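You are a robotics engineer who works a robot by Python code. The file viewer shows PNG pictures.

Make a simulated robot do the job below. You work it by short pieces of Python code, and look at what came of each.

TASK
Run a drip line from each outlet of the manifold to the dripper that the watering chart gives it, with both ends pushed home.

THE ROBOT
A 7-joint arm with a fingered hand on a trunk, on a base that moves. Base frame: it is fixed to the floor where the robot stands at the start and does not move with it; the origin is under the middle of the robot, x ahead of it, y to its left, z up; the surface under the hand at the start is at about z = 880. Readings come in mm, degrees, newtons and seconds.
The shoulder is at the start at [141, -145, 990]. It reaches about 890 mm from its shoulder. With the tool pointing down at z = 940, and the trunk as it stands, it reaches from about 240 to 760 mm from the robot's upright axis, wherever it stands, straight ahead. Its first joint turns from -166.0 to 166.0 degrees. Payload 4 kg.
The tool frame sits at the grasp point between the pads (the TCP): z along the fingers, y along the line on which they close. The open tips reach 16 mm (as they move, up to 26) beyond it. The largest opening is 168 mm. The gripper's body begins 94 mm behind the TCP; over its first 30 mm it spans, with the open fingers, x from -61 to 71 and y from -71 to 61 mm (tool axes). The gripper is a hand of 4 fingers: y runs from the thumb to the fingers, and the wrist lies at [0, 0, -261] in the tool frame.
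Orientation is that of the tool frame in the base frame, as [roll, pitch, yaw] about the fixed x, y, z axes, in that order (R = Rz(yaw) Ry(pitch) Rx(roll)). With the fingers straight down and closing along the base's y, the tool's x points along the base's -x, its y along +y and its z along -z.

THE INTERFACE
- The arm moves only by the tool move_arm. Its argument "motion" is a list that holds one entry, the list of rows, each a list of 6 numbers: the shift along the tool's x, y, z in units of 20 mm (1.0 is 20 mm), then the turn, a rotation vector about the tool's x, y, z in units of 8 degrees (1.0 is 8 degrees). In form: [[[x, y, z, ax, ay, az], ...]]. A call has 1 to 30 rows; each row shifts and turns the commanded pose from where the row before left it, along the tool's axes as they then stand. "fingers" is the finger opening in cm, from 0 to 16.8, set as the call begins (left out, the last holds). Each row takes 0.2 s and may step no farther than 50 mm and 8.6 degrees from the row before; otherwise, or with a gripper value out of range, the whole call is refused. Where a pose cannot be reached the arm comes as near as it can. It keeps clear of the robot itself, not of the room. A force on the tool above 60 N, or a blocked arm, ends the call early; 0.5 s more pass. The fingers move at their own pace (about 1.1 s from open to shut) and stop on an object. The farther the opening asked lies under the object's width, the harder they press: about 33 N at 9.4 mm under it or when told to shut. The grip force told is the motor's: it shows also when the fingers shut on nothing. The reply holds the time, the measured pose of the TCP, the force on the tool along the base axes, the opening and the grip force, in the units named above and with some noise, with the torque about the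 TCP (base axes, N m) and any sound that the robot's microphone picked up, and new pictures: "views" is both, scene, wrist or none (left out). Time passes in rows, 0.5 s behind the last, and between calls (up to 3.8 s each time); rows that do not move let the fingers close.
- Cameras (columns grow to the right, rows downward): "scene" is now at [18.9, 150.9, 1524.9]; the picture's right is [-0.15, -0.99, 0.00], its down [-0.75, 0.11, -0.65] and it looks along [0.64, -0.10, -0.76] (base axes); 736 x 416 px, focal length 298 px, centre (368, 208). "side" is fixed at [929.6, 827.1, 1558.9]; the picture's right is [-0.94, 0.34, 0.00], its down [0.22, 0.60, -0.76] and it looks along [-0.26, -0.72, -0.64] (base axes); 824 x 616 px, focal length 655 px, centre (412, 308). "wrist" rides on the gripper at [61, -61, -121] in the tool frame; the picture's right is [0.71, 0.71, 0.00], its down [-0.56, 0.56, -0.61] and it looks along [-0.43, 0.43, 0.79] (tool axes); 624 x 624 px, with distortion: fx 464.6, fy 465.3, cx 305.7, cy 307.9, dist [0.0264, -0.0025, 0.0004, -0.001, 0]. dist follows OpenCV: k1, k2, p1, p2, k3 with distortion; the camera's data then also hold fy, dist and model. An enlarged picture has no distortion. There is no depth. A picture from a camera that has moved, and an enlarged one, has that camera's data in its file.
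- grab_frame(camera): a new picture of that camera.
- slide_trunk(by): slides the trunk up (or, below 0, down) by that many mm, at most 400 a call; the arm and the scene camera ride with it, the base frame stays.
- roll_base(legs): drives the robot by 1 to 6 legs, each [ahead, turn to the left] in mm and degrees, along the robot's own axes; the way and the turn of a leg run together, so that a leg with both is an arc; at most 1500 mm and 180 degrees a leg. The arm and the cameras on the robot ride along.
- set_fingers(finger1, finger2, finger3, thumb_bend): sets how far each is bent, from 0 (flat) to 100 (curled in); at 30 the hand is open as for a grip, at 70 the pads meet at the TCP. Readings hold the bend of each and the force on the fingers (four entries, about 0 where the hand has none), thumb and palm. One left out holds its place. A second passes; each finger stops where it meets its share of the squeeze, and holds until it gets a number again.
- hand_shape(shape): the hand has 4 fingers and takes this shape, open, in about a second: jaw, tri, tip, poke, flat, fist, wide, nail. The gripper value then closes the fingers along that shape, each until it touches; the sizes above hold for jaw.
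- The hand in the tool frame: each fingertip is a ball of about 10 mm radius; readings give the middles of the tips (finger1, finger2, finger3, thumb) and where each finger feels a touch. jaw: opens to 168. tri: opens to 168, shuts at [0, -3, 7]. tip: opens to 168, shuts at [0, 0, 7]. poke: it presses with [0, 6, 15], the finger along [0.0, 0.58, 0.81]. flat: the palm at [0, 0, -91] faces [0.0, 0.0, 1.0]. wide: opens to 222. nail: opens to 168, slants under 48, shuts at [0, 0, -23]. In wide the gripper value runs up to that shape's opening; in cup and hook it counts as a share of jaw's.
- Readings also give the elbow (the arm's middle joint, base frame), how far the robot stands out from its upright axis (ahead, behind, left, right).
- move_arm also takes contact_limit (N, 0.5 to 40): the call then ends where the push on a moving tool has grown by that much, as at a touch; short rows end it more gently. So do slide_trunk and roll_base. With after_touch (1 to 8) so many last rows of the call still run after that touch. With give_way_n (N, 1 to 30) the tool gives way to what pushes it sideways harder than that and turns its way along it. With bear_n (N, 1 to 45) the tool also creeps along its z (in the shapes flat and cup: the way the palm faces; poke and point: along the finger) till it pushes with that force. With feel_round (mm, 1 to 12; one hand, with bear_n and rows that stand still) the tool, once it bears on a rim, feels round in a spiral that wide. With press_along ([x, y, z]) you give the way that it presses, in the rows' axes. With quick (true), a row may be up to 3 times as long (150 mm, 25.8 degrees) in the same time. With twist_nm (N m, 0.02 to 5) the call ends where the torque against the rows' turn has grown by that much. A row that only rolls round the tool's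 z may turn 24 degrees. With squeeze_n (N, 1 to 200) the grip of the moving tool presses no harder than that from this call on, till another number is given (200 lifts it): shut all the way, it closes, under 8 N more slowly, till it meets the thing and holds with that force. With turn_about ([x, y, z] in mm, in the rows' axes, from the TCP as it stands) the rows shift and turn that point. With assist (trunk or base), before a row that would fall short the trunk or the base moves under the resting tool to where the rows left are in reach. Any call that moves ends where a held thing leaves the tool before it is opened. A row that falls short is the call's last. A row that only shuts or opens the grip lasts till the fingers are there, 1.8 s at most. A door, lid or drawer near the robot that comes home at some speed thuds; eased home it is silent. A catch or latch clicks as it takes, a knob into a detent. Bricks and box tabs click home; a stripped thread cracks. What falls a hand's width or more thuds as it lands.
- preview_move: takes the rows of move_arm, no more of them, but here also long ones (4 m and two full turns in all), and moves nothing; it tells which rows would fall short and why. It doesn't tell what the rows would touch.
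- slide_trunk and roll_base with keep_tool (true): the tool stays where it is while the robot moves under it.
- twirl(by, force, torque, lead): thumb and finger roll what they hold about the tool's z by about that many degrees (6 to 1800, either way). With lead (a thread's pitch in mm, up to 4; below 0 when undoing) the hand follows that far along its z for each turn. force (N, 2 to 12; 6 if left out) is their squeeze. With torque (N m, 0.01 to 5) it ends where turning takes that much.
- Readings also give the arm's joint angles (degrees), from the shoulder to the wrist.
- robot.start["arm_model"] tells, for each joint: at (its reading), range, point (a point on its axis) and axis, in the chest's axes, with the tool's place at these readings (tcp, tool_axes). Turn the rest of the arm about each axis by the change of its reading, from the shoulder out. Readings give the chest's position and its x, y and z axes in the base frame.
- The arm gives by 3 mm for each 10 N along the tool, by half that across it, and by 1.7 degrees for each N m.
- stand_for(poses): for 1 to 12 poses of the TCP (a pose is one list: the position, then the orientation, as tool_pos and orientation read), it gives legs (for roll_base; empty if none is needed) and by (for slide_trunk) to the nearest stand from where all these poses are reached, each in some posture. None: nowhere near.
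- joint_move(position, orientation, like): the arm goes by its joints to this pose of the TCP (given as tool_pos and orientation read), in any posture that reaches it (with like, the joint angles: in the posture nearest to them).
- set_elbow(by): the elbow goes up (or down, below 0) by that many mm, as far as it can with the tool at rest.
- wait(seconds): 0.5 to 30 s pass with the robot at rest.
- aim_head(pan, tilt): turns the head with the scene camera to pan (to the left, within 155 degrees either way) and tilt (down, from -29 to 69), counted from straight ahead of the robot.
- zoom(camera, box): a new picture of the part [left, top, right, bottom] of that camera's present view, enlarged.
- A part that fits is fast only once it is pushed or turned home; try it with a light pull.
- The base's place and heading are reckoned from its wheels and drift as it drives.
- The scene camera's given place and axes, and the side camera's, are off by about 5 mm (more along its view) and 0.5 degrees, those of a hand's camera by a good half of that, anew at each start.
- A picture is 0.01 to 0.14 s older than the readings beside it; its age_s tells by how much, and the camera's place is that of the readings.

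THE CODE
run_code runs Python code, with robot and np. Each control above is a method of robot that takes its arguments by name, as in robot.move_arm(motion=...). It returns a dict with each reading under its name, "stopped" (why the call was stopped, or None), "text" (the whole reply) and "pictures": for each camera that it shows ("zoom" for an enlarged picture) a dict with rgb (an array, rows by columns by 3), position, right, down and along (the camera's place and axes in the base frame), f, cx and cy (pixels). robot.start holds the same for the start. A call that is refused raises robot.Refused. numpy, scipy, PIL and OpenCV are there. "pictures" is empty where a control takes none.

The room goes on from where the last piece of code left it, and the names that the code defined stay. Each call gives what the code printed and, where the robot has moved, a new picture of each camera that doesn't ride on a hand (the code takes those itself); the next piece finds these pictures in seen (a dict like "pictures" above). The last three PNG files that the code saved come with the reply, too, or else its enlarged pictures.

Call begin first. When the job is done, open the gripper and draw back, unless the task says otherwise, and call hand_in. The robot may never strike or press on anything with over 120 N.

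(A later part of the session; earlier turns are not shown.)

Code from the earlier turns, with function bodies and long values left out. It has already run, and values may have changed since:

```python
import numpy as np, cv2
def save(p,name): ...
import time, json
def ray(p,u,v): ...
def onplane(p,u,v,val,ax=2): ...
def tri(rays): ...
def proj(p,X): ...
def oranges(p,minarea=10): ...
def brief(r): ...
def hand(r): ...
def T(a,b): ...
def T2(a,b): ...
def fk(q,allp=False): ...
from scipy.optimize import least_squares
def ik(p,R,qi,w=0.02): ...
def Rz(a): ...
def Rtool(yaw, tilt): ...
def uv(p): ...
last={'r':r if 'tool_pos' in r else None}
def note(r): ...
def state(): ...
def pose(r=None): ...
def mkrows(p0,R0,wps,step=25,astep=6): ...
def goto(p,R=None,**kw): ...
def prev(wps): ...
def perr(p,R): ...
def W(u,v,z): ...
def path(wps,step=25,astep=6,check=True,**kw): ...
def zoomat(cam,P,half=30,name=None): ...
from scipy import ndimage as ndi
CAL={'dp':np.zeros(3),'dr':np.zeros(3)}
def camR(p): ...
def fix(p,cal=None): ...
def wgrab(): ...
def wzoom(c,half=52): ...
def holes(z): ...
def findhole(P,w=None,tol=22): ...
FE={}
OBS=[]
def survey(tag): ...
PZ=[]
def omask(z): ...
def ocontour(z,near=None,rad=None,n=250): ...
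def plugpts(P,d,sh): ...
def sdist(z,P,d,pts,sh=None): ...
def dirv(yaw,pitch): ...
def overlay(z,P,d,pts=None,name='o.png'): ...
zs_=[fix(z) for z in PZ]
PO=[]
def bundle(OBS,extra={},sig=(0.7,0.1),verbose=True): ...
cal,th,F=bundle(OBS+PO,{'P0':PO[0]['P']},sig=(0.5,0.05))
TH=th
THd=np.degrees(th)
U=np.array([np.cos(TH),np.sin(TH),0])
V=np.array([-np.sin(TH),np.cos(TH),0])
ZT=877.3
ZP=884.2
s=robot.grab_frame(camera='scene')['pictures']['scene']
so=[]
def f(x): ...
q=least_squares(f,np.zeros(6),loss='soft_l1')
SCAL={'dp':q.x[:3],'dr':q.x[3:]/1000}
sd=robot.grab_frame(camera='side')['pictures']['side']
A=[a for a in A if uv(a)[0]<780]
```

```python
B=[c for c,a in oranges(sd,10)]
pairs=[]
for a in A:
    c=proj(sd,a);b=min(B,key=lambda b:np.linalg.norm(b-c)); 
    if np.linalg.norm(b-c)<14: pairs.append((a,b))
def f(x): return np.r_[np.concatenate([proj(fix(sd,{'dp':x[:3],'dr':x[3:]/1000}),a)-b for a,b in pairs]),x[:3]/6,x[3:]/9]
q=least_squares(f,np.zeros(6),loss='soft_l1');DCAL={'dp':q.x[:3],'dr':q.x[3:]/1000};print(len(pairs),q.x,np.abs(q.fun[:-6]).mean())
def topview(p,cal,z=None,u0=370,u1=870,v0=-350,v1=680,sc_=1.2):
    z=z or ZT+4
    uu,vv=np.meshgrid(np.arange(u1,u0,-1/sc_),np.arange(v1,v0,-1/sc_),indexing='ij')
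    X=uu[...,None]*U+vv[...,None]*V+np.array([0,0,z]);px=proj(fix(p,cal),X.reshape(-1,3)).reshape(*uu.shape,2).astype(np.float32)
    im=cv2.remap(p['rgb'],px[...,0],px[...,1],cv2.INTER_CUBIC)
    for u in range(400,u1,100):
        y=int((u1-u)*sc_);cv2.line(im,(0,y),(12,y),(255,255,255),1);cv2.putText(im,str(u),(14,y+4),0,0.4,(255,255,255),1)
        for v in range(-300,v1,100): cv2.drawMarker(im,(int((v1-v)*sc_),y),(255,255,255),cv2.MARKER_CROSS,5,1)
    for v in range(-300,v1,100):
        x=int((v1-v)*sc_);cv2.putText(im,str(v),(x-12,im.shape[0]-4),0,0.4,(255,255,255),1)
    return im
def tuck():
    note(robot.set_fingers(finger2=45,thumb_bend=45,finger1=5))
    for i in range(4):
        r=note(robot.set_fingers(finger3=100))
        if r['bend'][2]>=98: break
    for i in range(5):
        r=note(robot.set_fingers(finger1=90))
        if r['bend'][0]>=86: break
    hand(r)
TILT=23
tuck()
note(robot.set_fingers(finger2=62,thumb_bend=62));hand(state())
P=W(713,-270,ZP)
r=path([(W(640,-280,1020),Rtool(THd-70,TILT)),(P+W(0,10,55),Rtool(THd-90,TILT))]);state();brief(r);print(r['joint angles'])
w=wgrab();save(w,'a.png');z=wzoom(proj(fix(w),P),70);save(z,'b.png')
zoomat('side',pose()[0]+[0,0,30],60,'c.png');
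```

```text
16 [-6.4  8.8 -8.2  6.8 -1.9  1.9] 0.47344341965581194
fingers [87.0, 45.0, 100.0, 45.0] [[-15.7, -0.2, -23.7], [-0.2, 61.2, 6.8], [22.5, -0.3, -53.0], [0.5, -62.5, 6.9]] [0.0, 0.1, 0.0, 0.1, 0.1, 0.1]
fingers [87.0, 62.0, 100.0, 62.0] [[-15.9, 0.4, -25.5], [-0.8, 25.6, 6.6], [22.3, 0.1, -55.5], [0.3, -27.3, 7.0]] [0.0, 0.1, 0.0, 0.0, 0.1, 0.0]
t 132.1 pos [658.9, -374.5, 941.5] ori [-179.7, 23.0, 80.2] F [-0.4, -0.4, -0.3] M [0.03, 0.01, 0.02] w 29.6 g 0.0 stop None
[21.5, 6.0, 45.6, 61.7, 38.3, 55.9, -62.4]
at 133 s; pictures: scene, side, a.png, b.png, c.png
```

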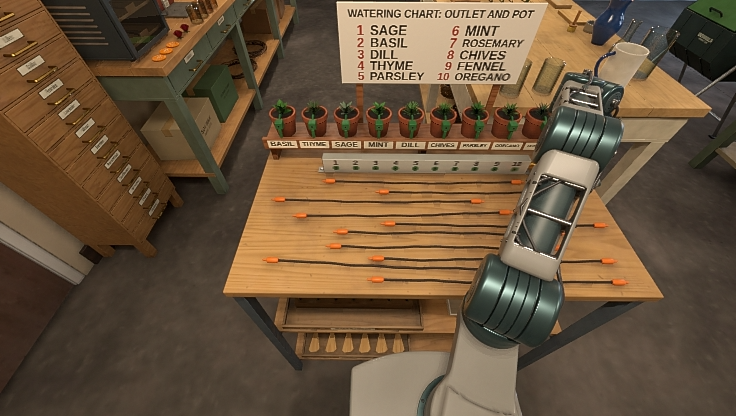

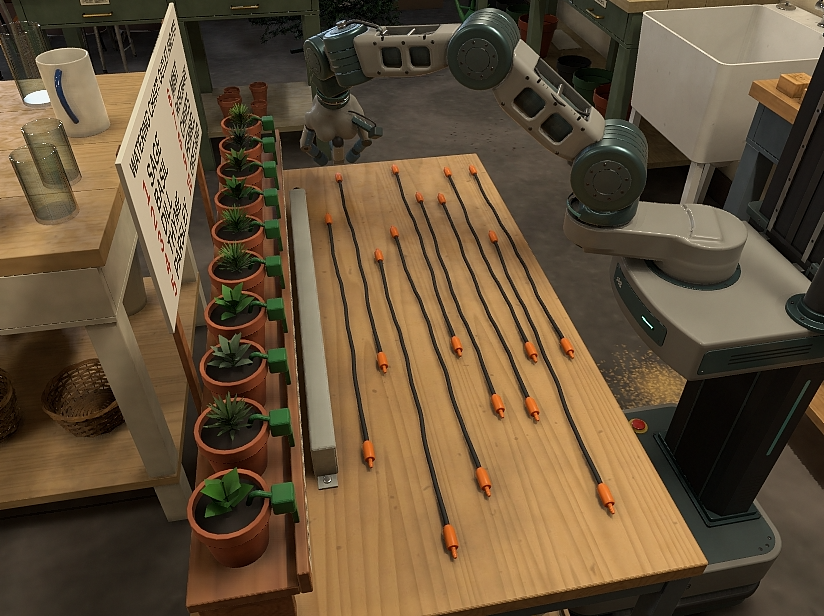

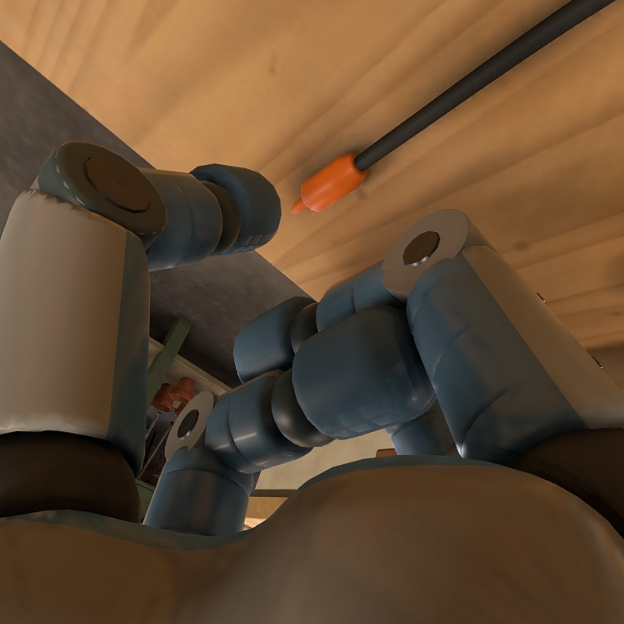

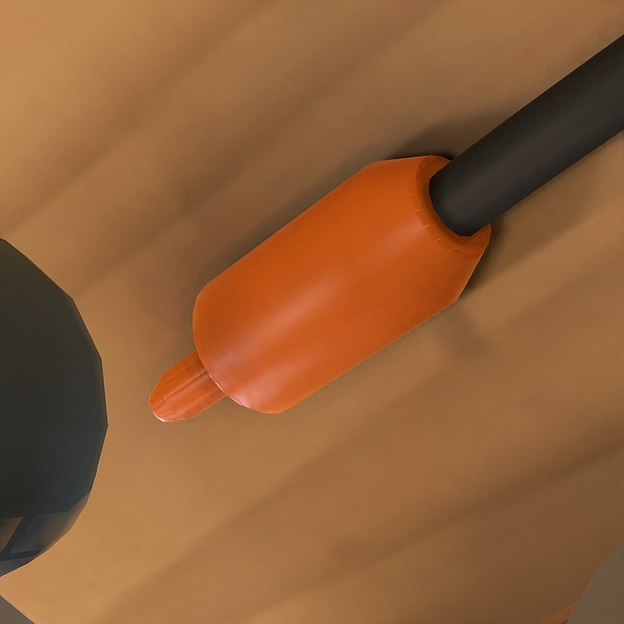

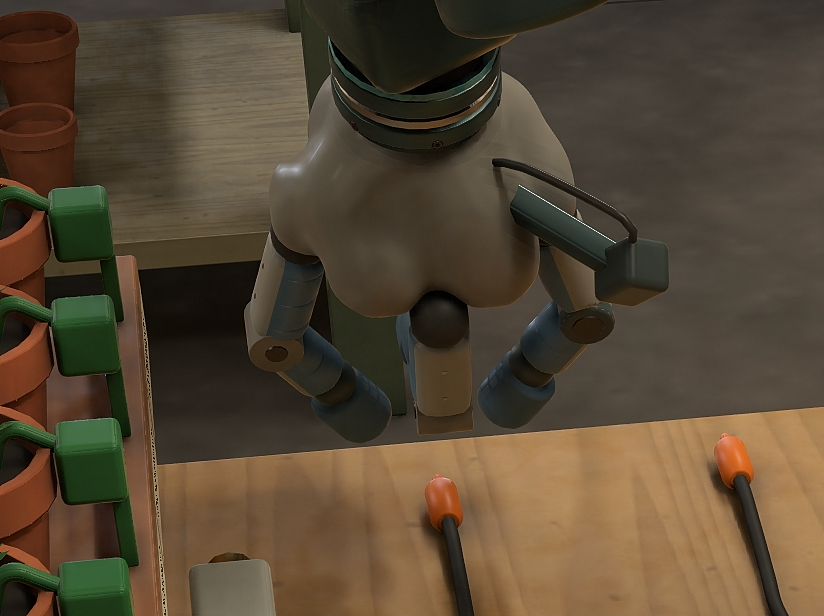

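```python
def fitplug(z,P0,yaw0,pitch0=0,prior=None,name=None,rad=330):
    z=fix(z);c0=proj(z,P0-12*dirv(yaw0,pitch0));pts=ocontour(z,near=c0,rad=rad)
    if len(pts)<20: raise RuntimeError('no plug')
    prior=prior or (lambda x:[(x[2]-ZP)/1.0,x[4]/3])
    def f(x,sc_):
        e=sdist(z,x[:3],dirv(x[3],x[4]),pts)/sc_
        e=np.sign(e)*np.sqrt(np.where(e>0,2*np.log1p(e*e/2),np.log1p(e*e)))
        return np.r_[e*0.5,prior(x)]
    best=None
    cen=pts.mean(0);o,d=ray(z,*cen);Pc=o+d*((P0-12*dirv(yaw0,pitch0)-o)@d)
    for st in (P0,Pc+11*dirv(yaw0,pitch0)):
        x=np.r_[st,yaw0,pitch0]
        for sc_ in (2,0.5,0.12):
            s_=least_squares(f,x,args=(sc_,),x_scale=[1,1,1,3,3],diff_step=None,max_nfev=40);x=s_.x
        if best is None or s_.cost<best.cost: best=s_
    x=best.x;e=sdist(z,x[:3],dirv(x[3],x[4]),pts)
    if name: overlay(z,x[:3],dirv(x[3],x[4]),pts,name)
    return x,float(np.mean(abs(e)<0.2)),len(pts)
t0=time.time()
x,q_,n_=fitplug(z,P+W(0,-12,0),-90,name='a.png');print(uv(x[:3]),x[3:],q_,n_,time.time()-t0)
GB=16.5
def settle(p,R,tol=0.6,n=2):
    for i in range(n):
        a,b=perr(p,R)
        if np.linalg.norm(a)<tol and np.linalg.norm(b)<0.4: break
        goto(p,R,check=False)
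def padc(r=None):
    r=r or last['r'];return (np.array(r['fingertips'][1])+np.array(r['fingertips'][3]))/2
Rg=Rtool(THd+x[3],TILT);G=x[:3]-GB*dirv(x[3],0);G[2]=ZP
pc=np.array([0,0,7.])
tgt=G-Rg@pc
r=goto(tgt+[0,0,20],Rg);print(perr(tgt+[0,0,20],Rg))
r=goto(tgt+[0,0,1],Rg,step=1.5,contact_limit=3);print(r['text']);print(perr(tgt,Rg))
z=wzoom((306,280),90);save(z,'b.png')
zoomat('side',pose()[0]+[0,0,10],40,'c.png');
```

```text
[ 712.2 -278.4  884.5] [-89.3  -0. ] 0.7885906040268457 298 0.6863827705383301
(array([-1. , -0. , -2.1]), array([-0. , -0.1, -0.3]))
STOP stopped in row 11: the force on the tool changed by as much as was asked; the commanded pose now lies on the row's line, as far along as the tool got
time: 136.2
tool_pos: [658.0, -375.5, 898.2]
orientation: [179.9, 23.4, 80.8]
contact_force: [-0.3, 1.0, 0.9]
moment: [-0.03, 0.01, 0.0]
gripper_width: 29.2
grip_force: 0.8
shape: fingers
bend: [87.0, 62.0, 100.0, 62.0]
finger forces: [0.1, 0.0, 0.0, 0.0, 0.7, 0.0]
fingertips: [[-16.8, 0.9, -25.0], [0.6, 26.2, 6.0], [22.3, 0.1, -55.5], [0.1, -25.7, 7.4]]
touch: [-, -, -, [6.4, -26.2, 18.4]]
joint angles: [20.8, 7.9, 46.5, 69.0, 31.2, 48.1, -55.4]
elbow: [491.0, -81.6, 1220.6]
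joints allow a turn about the tool's z of: [270.0, -120.0]
trunk travel left (down, up): [-554.0, 36.0]
robot x, y, heading: [120.6, 150.6, -9.4]
stands out: [694.0, 257.0, 267.0, 457.0]
chest position: [120.4, 148.4, 1070.1]
chest axes: [[0.986, -0.1666, 0.0], [0.1666, 0.986, 0.0], [0.0, 0.0, 1.0]]
head pan, tilt: [0.0, 50.1]
stopped in row 11: the force on the tool changed by as much as was asked; the commanded pose now lies on the row's line, as far along as the tool got
(array([-0.3, -0.3,  7.6]), array([-0.4, -0. , -0.1]))
at 136 s; pictures: scene, side, a.png, b.png, c.png
```

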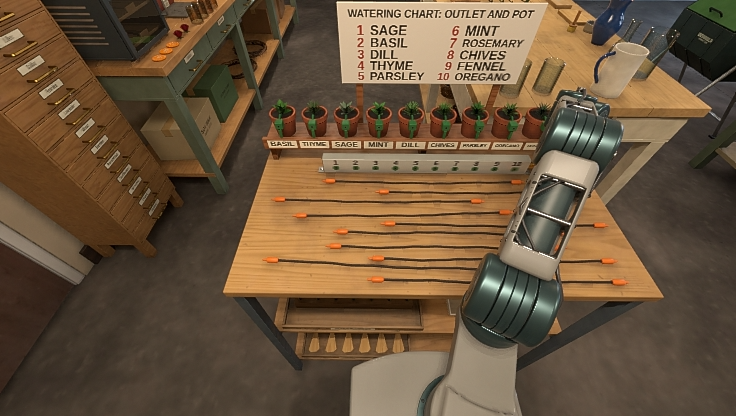

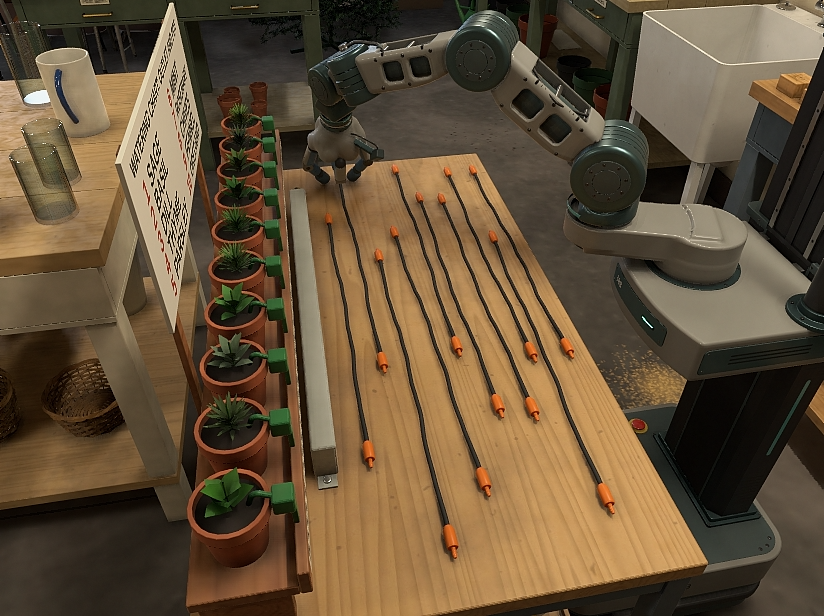

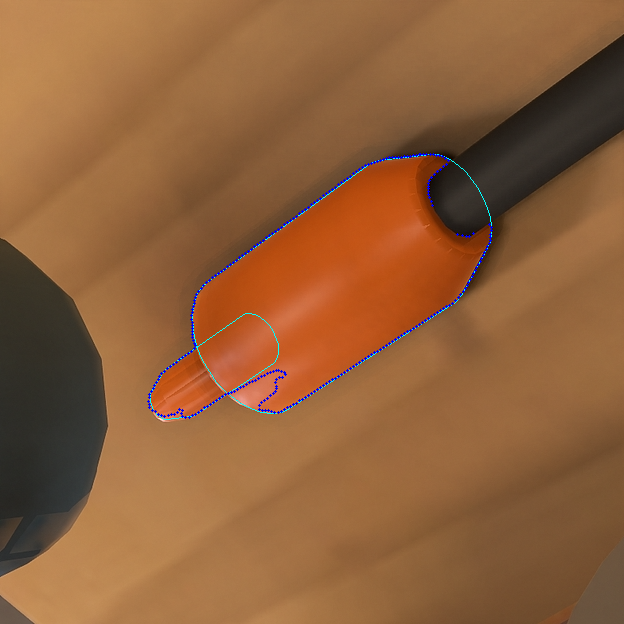

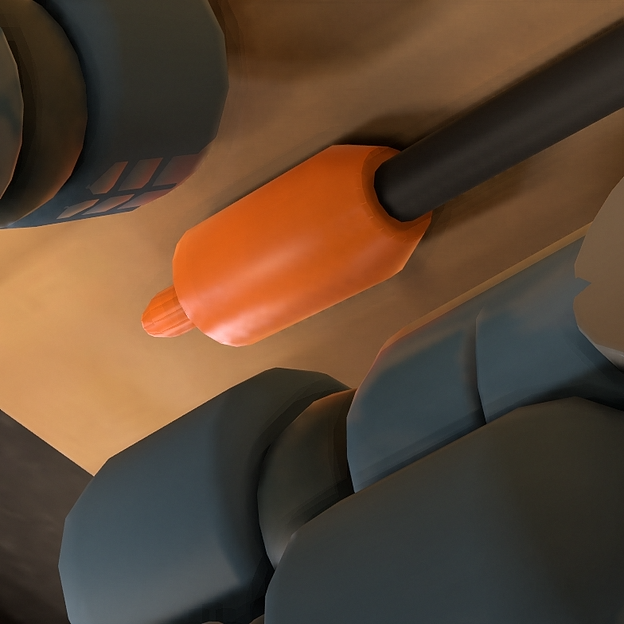

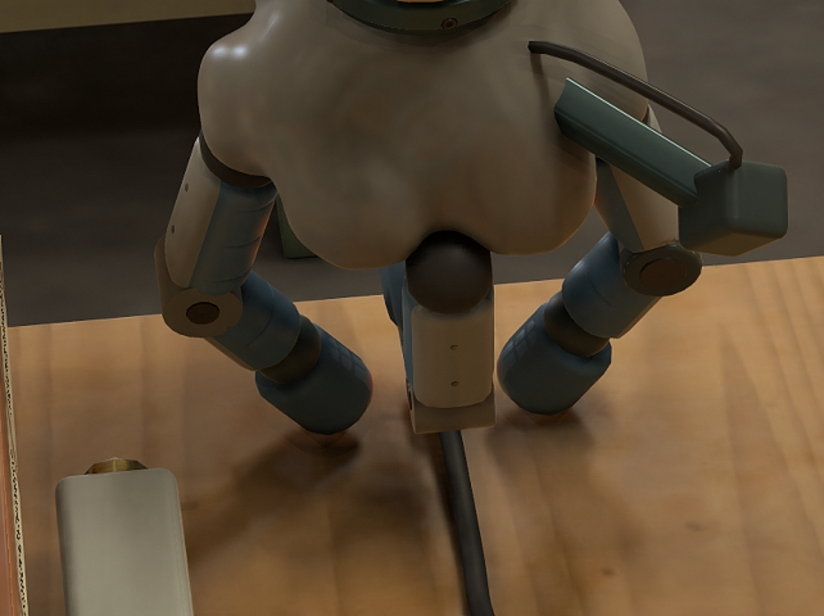

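```python
def fing(r): print('bend',r['bend'],'tips',r['fingertips'][1],r['fingertips'][3],'ff',r['finger forces'],'touch',r.get('touch'),'F',r['contact_force'],'g',r['grip_force'])
r=note(robot.set_fingers(finger2=80,thumb_bend=80));fing(r)
r=state();fing(r);r=note(robot.wait(seconds=1));fing(r);brief(r)
z=wzoom((306,280),90);save(z,'a.png')
p,R=pose();r=goto(p+[0,0,15],R,step=4);fing(r);r=note(robot.wait(seconds=1));fing(r);brief(r)
z=wzoom((306,280),90);save(z,'b.png')
zoomat('side',pose()[0]+[0,0,10],40,'c.png');
```

```text
bend [87.0, 71.0, 100.0, 74.0] tips [0.2, 11.3, 1.7] [0.7, -3.3, 2.9] ff [0.1, 12.9, 0.0, 0.1, 14.2, 0.1] touch [None, [4.3, 8.7, 11.5], None, [2.7, -1.6, 11.2]] F [-1.0, -0.8, 6.9] g 13.7
bend [87.0, 71.0, 100.0, 73.0] tips [0.2, 11.3, 1.7] [-0.2, -4.3, 4.1] ff [0.0, 12.7, 0.0, 0.1, 14.2, 0.0] touch [None, [4.1, 9.2, 12.5], None, [2.6, -1.7, 11.7]] F [-0.2, -0.4, 6.2] g 13.8
bend [87.0, 71.0, 100.0, 73.0] tips [0.2, 11.3, 1.7] [-0.2, -4.3, 4.1] ff [0.0, 12.6, 0.0, 0.0, 14.1, 0.0] touch [None, [4.0, 8.9, 11.9], None, [3.2, -1.3, 10.6]] F [0.2, -0.5, 5.9] g 13.3
t 139.0 pos [659.7, -375.5, 900.3] ori [179.7, 23.4, 80.6] F [0.2, -0.5, 5.9] M [0.01, 0.0, -0.01] w 18.2 g 13.3 stop None
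bend [87.0, 71.0, 100.0, 73.0] tips [0.7, 9.9, 1.4] [-0.2, -4.3, 4.1] ff [0.1, 11.3, 0.0, 0.0, 11.8, 0.1] touch [None, [4.5, 8.8, 11.0], None, [2.9, -1.4, 10.5]] F [-0.5, 0.6, -0.2] g 11.5
bend [87.0, 71.0, 100.0, 73.0] tips [0.7, 9.9, 1.4] [-0.2, -4.3, 4.1] ff [0.1, 11.4, 0.0, 0.0, 11.8, 0.1] touch [None, [3.2, 9.6, 12.7], None, [2.6, -1.2, 11.0]] F [0.1, 0.6, -0.3] g 11.5
t 141.0 pos [659.2, -375.5, 914.3] ori [179.9, 23.3, 80.6] F [0.1, 0.6, -0.3] M [0.0, 0.01, 0.0] w 18.8 g 11.5 stop None
at 141 s; pictures: scene, side, a.png, b.png, c.png
```

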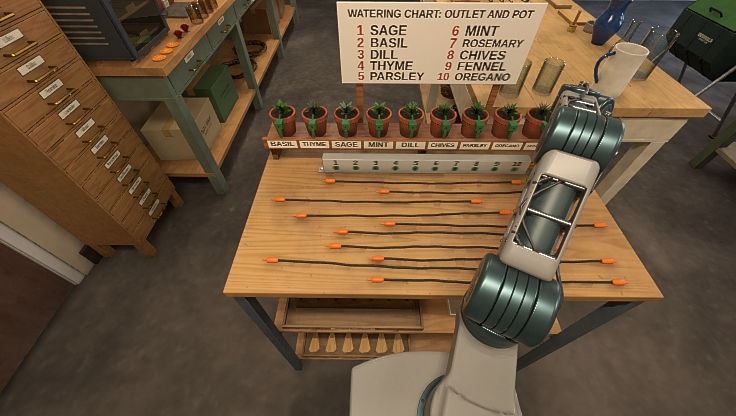

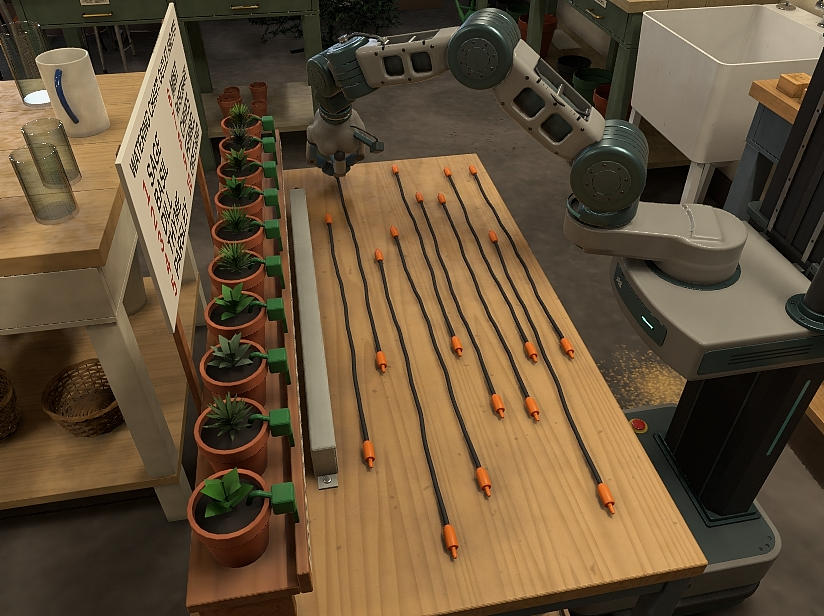

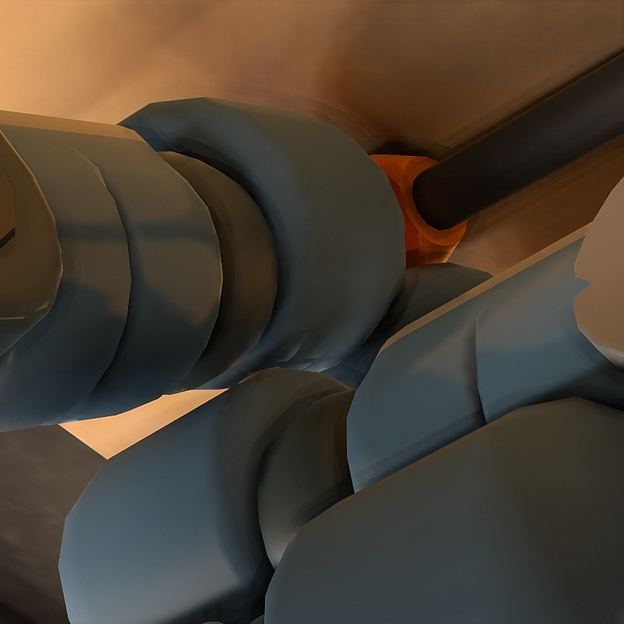

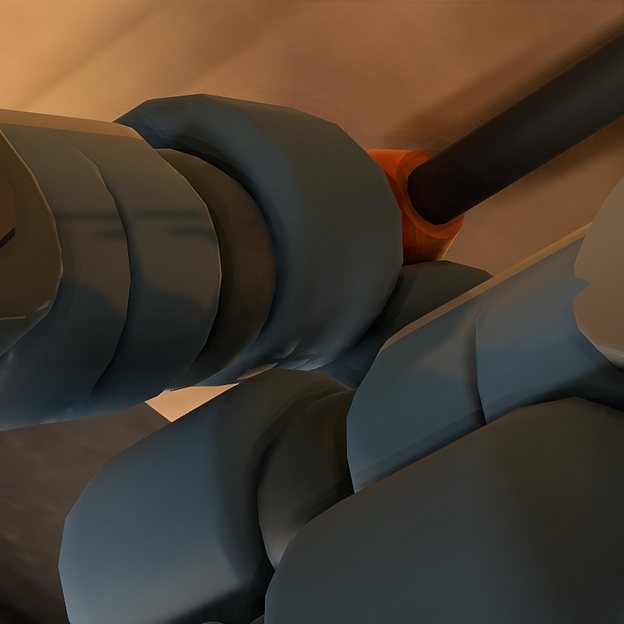

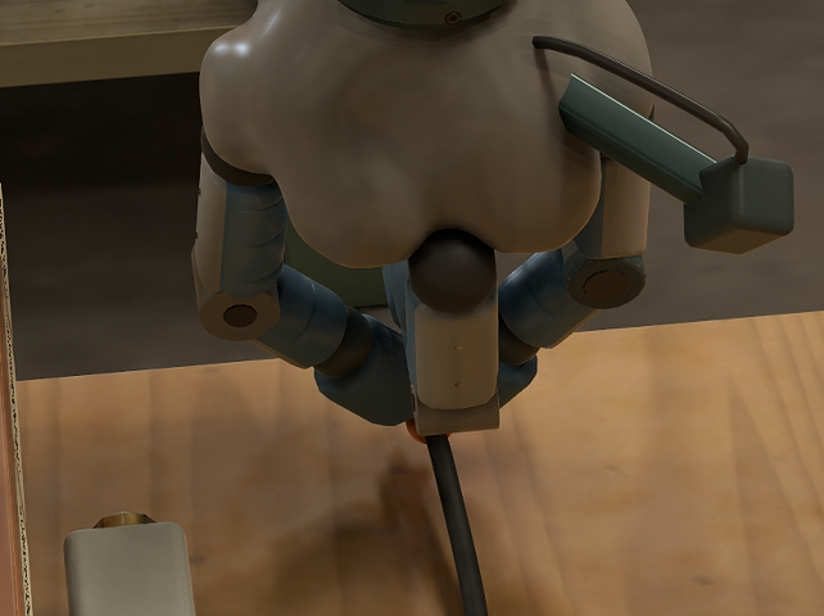

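```python
p,R=pose();r=goto(p-[0,0,14],R,step=3,contact_limit=3)
r=note(robot.set_fingers(finger2=60,thumb_bend=60));r=state();fing(r)
p,R=pose();goto(p+[0,0,60],R)
path([(W(640,-200,1020),Rtool(THd-50,TILT)),(W(620,100,1060),Rtool(THd,TILT)),(W(620,400,1080),Rtool(THd+20,TILT))])
print(last['r']['joint angles'])
print(prev([(W(620,450,1100),Rtool(THd+72,40))]))
```

```text
STOP stopped in row 5: the force on the tool changed by as much as was asked; the commanded pose now lies on the row's line, as far along as the tool got
bend [87.0, 60.0, 100.0, 60.0] tips [0.2, 30.9, 6.9] [-0.2, -31.1, 6.0] ff [0.0, 0.1, 0.0, 0.1, 0.0, 0.0] touch None F [-0.7, 0.4, -0.2] g 0.0
[-23.6, -10.4, -15.3, 115.1, 9.9, 57.6, -85.5]
every row is in reach
fingertips at the last pose, as now bent (base frame): [[683.0, 336.0, 1130.0], [659.0, 357.0, 1095.0], [661.0, 293.0, 1128.0], [713.0, 328.0, 1095.0]]
at 153 s; pictures: scene, side
```

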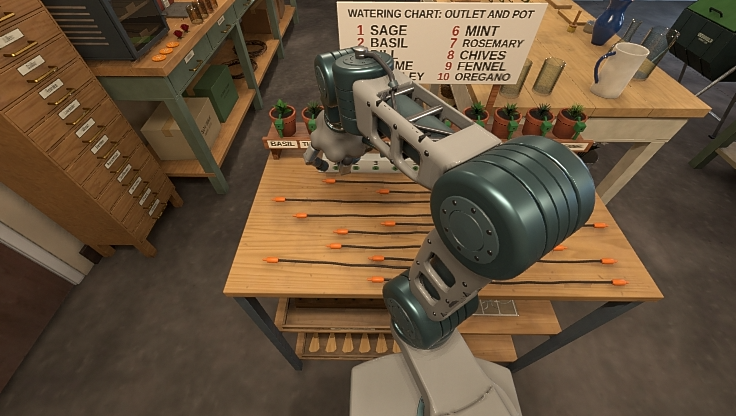

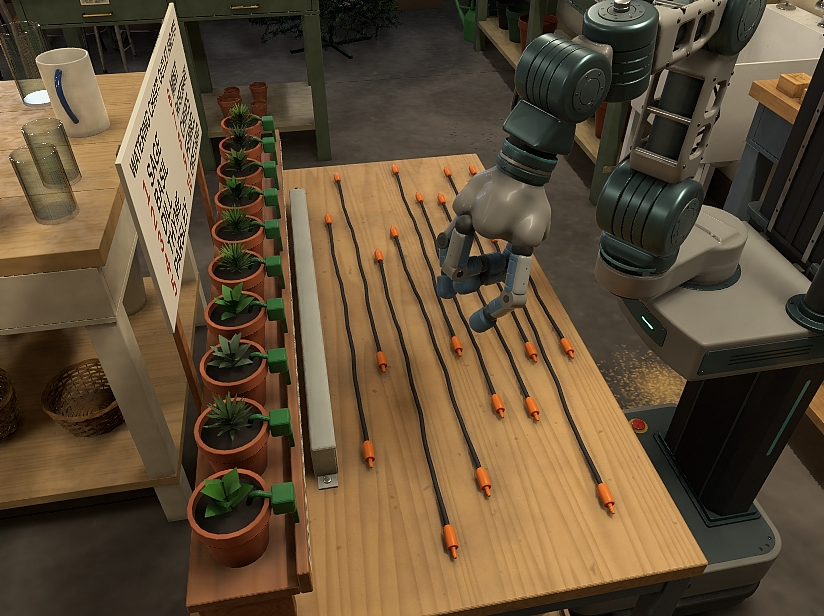

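```python
goto(W(620,450,1100),Rtool(THd+72,40))
def untuck():
    note(robot.set_fingers(finger2=45,thumb_bend=45))
    for i in range(4):
        r=note(robot.set_fingers(finger1=3))
        if r['bend'][0]<=10: break
    for i in range(4):
        r=note(robot.set_fingers(finger3=3))
        if r['bend'][2]<=10: break
untuck()
def shot():
    p,R=pose();return zoomat('side',p+R@[0,0,-25],58)
ims=[];SZ={}
note(robot.hand_shape(shape='tip'))
for o in (3.0,1.4,0):
    r=note(robot.move_arm(motion=[[[0]*6]*8],fingers=o));print('tip',o,r['gripper_width']);hand(r);z=shot();SZ['tip',o]=(z,r);ims.append(z['rgb'])
note(robot.hand_shape(shape='nail'))
for o in (4.8,2.6,1.4,0):
    r=note(robot.move_arm(motion=[[[0]*6]*8],fingers=o));print('nail',o,r['gripper_width']);hand(r);z=shot();SZ['nail',o]=(z,r);ims.append(z['rgb'])
def grid(ims,nc,name,sc_=1):
    ims=[cv2.resize(i,None,fx=sc_,fy=sc_,interpolation=cv2.INTER_AREA) for i in ims]
    H=max(i.shape[0] for i in ims);Wd=max(i.shape[1] for i in ims)
    ims=[np.pad(i,((0,H-i.shape[0]),(0,Wd-i.shape[1]),(0,0))) for i in ims]
    while len(ims)%nc: ims.append(np.zeros_like(ims[0]))
    save(np.vstack([np.hstack(ims[i:i+nc]) for i in range(0,len(ims),nc)]),name)
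grid(ims[:3],2,'a.png',0.8);grid(ims[3:],2,'b.png',0.8)
save(wgrab(),'c.png')
```

```text
tip 3.0 30.7
tip [5.0, 63.0, 4.0, 62.0] [[123.8, 0.0, -12.8], [-0.5, 24.6, 7.2], [-125.0, 0.2, -12.9], [-0.4, -23.5, 6.3]] [0.0, 0.1, 0.0, 0.1, 0.0, 0.0]
tip 1.4 13.5
tip [5.0, 67.0, 4.0, 67.0] [[123.8, 0.0, -12.8], [0.0, 15.9, 6.6], [-124.2, -0.1, -13.4], [0.1, -15.0, 6.9]] [0.1, 0.1, 0.0, 0.0, 0.1, 0.0]
tip 0 0.0
tip [25.0, 71.0, 24.0, 70.0] [[99.8, 1.0, 3.8], [-0.3, 6.8, 6.4], [-99.9, 0.0, 4.0], [-0.1, -5.2, 5.9]] [0.0, 0.0, 0.0, 0.1, 0.1, 0.1]
nail 4.8 48.3
nail [4.0, 64.0, 5.0, 45.0] [[124.4, -0.2, -13.7], [0.7, 34.4, -23.0], [-123.7, -0.2, -12.2], [0.1, -32.8, -22.2]] [0.0, 0.0, 0.0, 0.0, 0.0, 0.0]
nail 2.6 26.3
nail [5.0, 72.0, 5.0, 47.0] [[124.4, -0.2, -13.7], [-0.5, 22.4, -23.3], [-124.5, 0.0, -12.8], [-0.8, -22.9, -22.4]] [0.0, 0.0, 0.0, 0.0, 0.1, 0.1]
nail 1.4 14.4
nail [4.0, 74.0, 5.0, 53.0] [[124.4, -0.2, -13.7], [-0.3, 17.3, -23.7], [-124.5, 0.0, -12.8], [0.1, -16.8, -22.8]] [0.1, 0.0, 0.1, 0.0, 0.0, 0.0]
nail 0 0.0
nail [27.0, 79.0, 27.0, 60.0] [[98.5, -0.3, 5.4], [0.2, 6.4, -25.2], [-97.7, -0.1, 4.7], [-0.1, -5.5, -24.2]] [0.0, 0.0, 0.0, 0.0, 0.0, 0.0]
at 186 s; pictures: scene, side, a.png, b.png, c.png
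```

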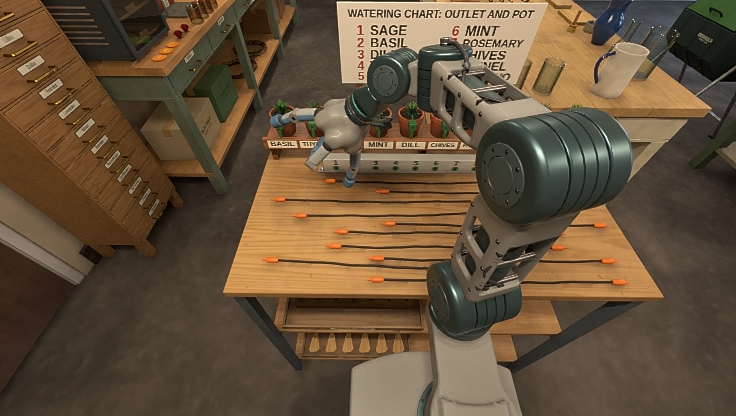

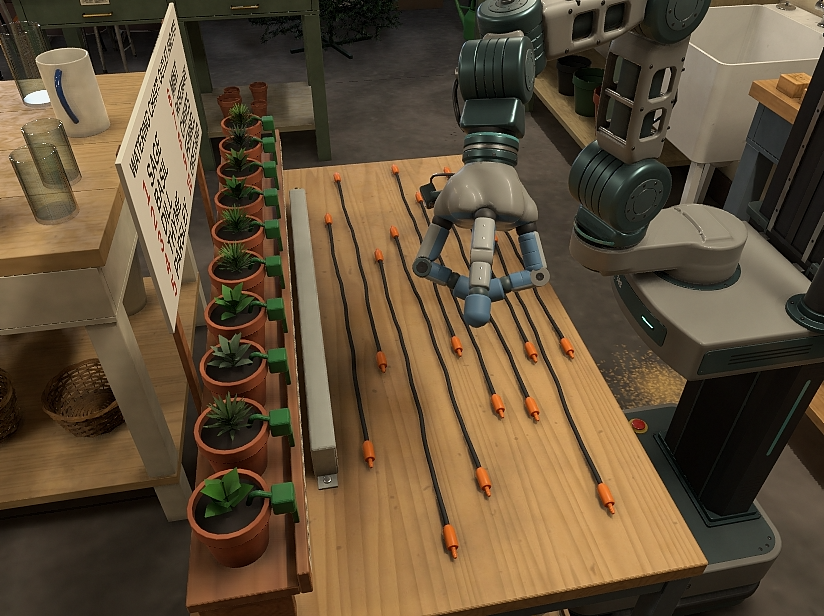

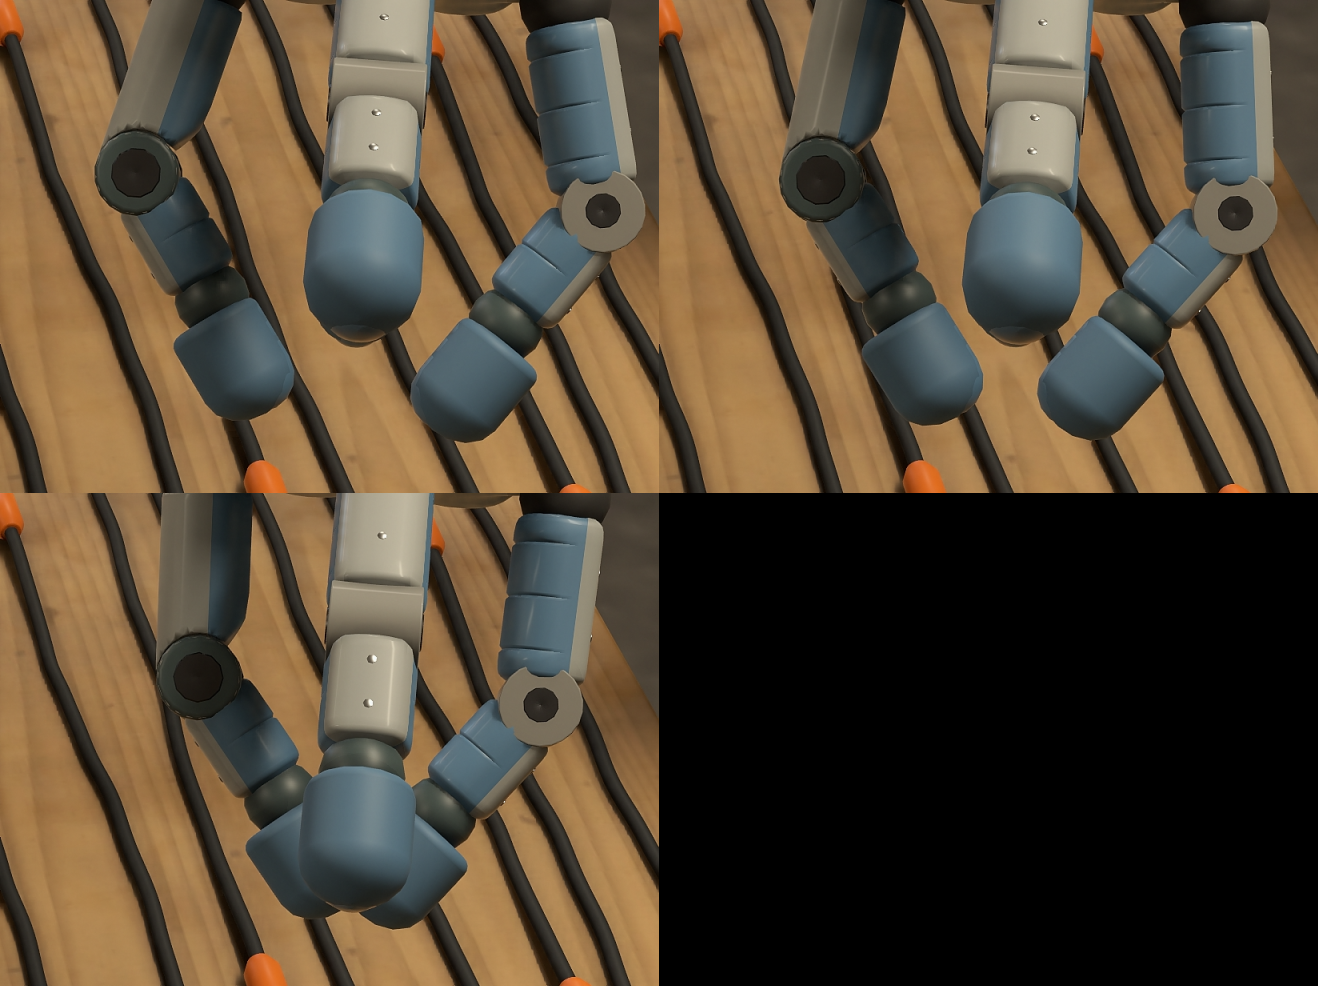

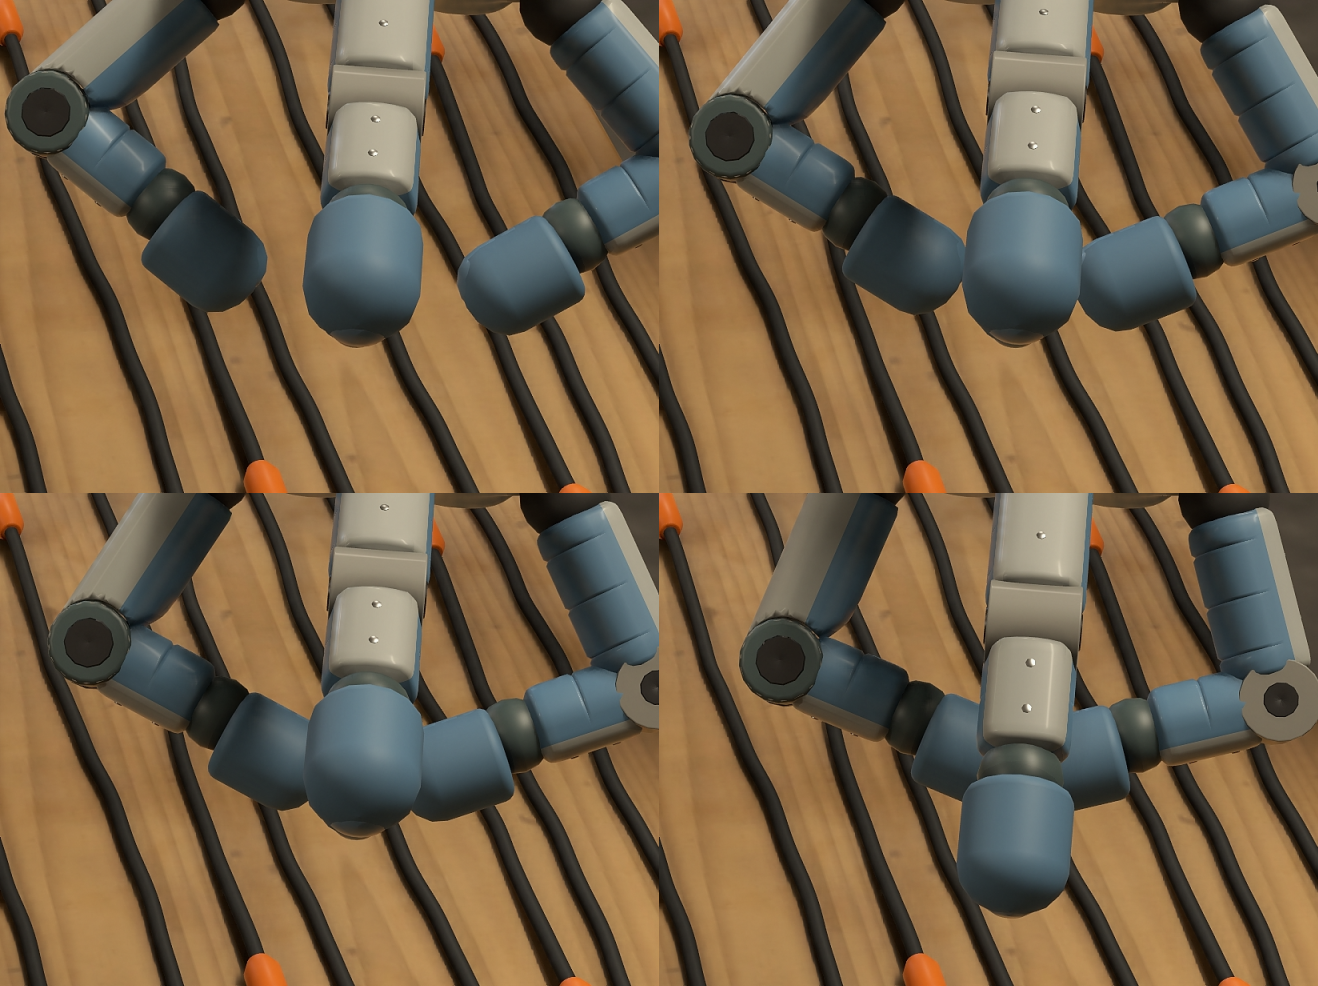

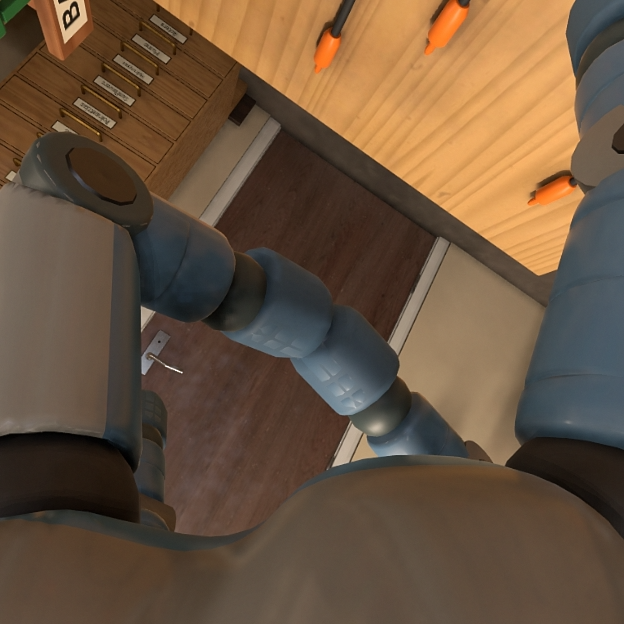

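```python
note(robot.hand_shape(shape='tip'));state()
tuck()
note(robot.set_fingers(finger2=62,thumb_bend=62));hand(state())
def hover(P,yaw,h=55,via=[],name='a.png',prior=None):
    R=Rtool(THd+yaw,TILT)
    path(via+[(P-10*dirv(yaw,0)+[0,0,h],R)]);state()
    w=wgrab();z=wzoom(proj(fix(w),P),70)
    x,q_,n_=fitplug(z,P+10*dirv(yaw,0),yaw,name=name,prior=prior);print('plug',uv(x[:3]),x[3:],'q',round(q_,2),n_,'j',last['r']['joint angles']);return x
def descend(x,GB=16.5,tilt=None):
    Rg=Rtool(THd+x[3],tilt or TILT);G=x[:3]-GB*dirv(x[3],x[4])
    pc=np.array([0,padc()[1],4.5]);tgt=G-Rg@pc
    goto(tgt+[0,0,22],Rg);state();settle(tgt+[0,0,22],Rg,tol=0.9,n=1)
    r=goto(tgt+[0,0,-1],Rg,step=1.5,contact_limit=3,check=False);print('err',perr(tgt,Rg));fing(r);return r
x=hover(W(673,590,ZP),90)
descend(x)
ims=[zoomat('side',pose()[0],35)['rgb']]
r=note(robot.set_fingers(finger2=67,thumb_bend=67));fing(r);ims.append(zoomat('side',pose()[0],35)['rgb'])
r=note(robot.set_fingers(finger2=70,thumb_bend=70));fing(r);r=state();fing(r);ims.append(zoomat('side',pose()[0],35)['rgb'])
z=wzoom((306,280),90);save(z,'c.png')
grid(ims,2,'b.png',0.8)
```

```text
fingers [86.0, 45.0, 100.0, 45.0] [[-16.5, -0.1, -22.0], [0.5, 61.3, 7.5], [22.1, 0.0, -54.5], [-0.2, -61.5, 6.6]] [0.0, 0.0, 0.0, 0.0, 0.0, 0.0]
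fingers [87.0, 62.0, 100.0, 62.0] [[-15.8, 0.4, -25.1], [-0.7, 26.3, 6.7], [23.4, -0.3, -55.3], [-0.4, -27.4, 7.0]] [0.0, 0.0, 0.0, 0.0, 0.0, 0.0]
plug [669.7 594.8 883.6] [89.7  0.2] q 0.79 328 j [-15.9, -15.7, 34.9, 80.4, -30.4, 48.3, -122.7]
STOP stopped in row 11: the force on the tool changed by as much as was asked; the commanded pose now lies on the row's line, as far along as the tool got
err (array([ 0.9, -0.2, 10.4]), array([-0. , -0.2, -0.2]))
bend [87.0, 62.0, 100.0, 62.0] tips [-0.7, 26.3, 6.7] [0.1, -26.6, 7.2] ff [0.0, 0.5, 0.0, 0.0, 0.3, 0.1] touch [None, [6.2, 26.9, 17.8], None, [6.1, -27.4, 17.9]] F [-0.2, -0.7, 1.2] g 0.3
bend [87.0, 68.0, 100.0, 67.0] tips [0.2, 14.2, 5.5] [-0.5, -16.5, 6.9] ff [0.1, 0.1, 0.0, 0.1, 0.9, 0.0] touch [None, None, None, [4.9, -15.8, 17.8]] F [0.3, -0.2, 1.3] g 0.3
bend [87.0, 67.0, 100.0, 76.0] tips [0.0, 13.3, 9.7] [-0.4, -6.8, 2.8] ff [0.0, 8.6, 0.0, 0.0, 8.8, 0.0] touch [None, [2.4, 8.8, 12.1], None, [2.3, -3.1, 11.4]] F [-0.6, -0.8, 6.6] g 8.9
bend [87.0, 71.0, 100.0, 70.0] tips [0.3, 7.7, 5.1] [0.4, -15.5, 11.1] ff [0.0, 1.8, 0.0, 0.0, 8.4, 0.0] touch [None, [1.8, 2.2, 9.9], None, [4.8, -15.0, 19.8]] F [-1.6, -1.1, 6.9] g 5.5
at 210 s; pictures: scene, side, a.png, c.png, b.png
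```

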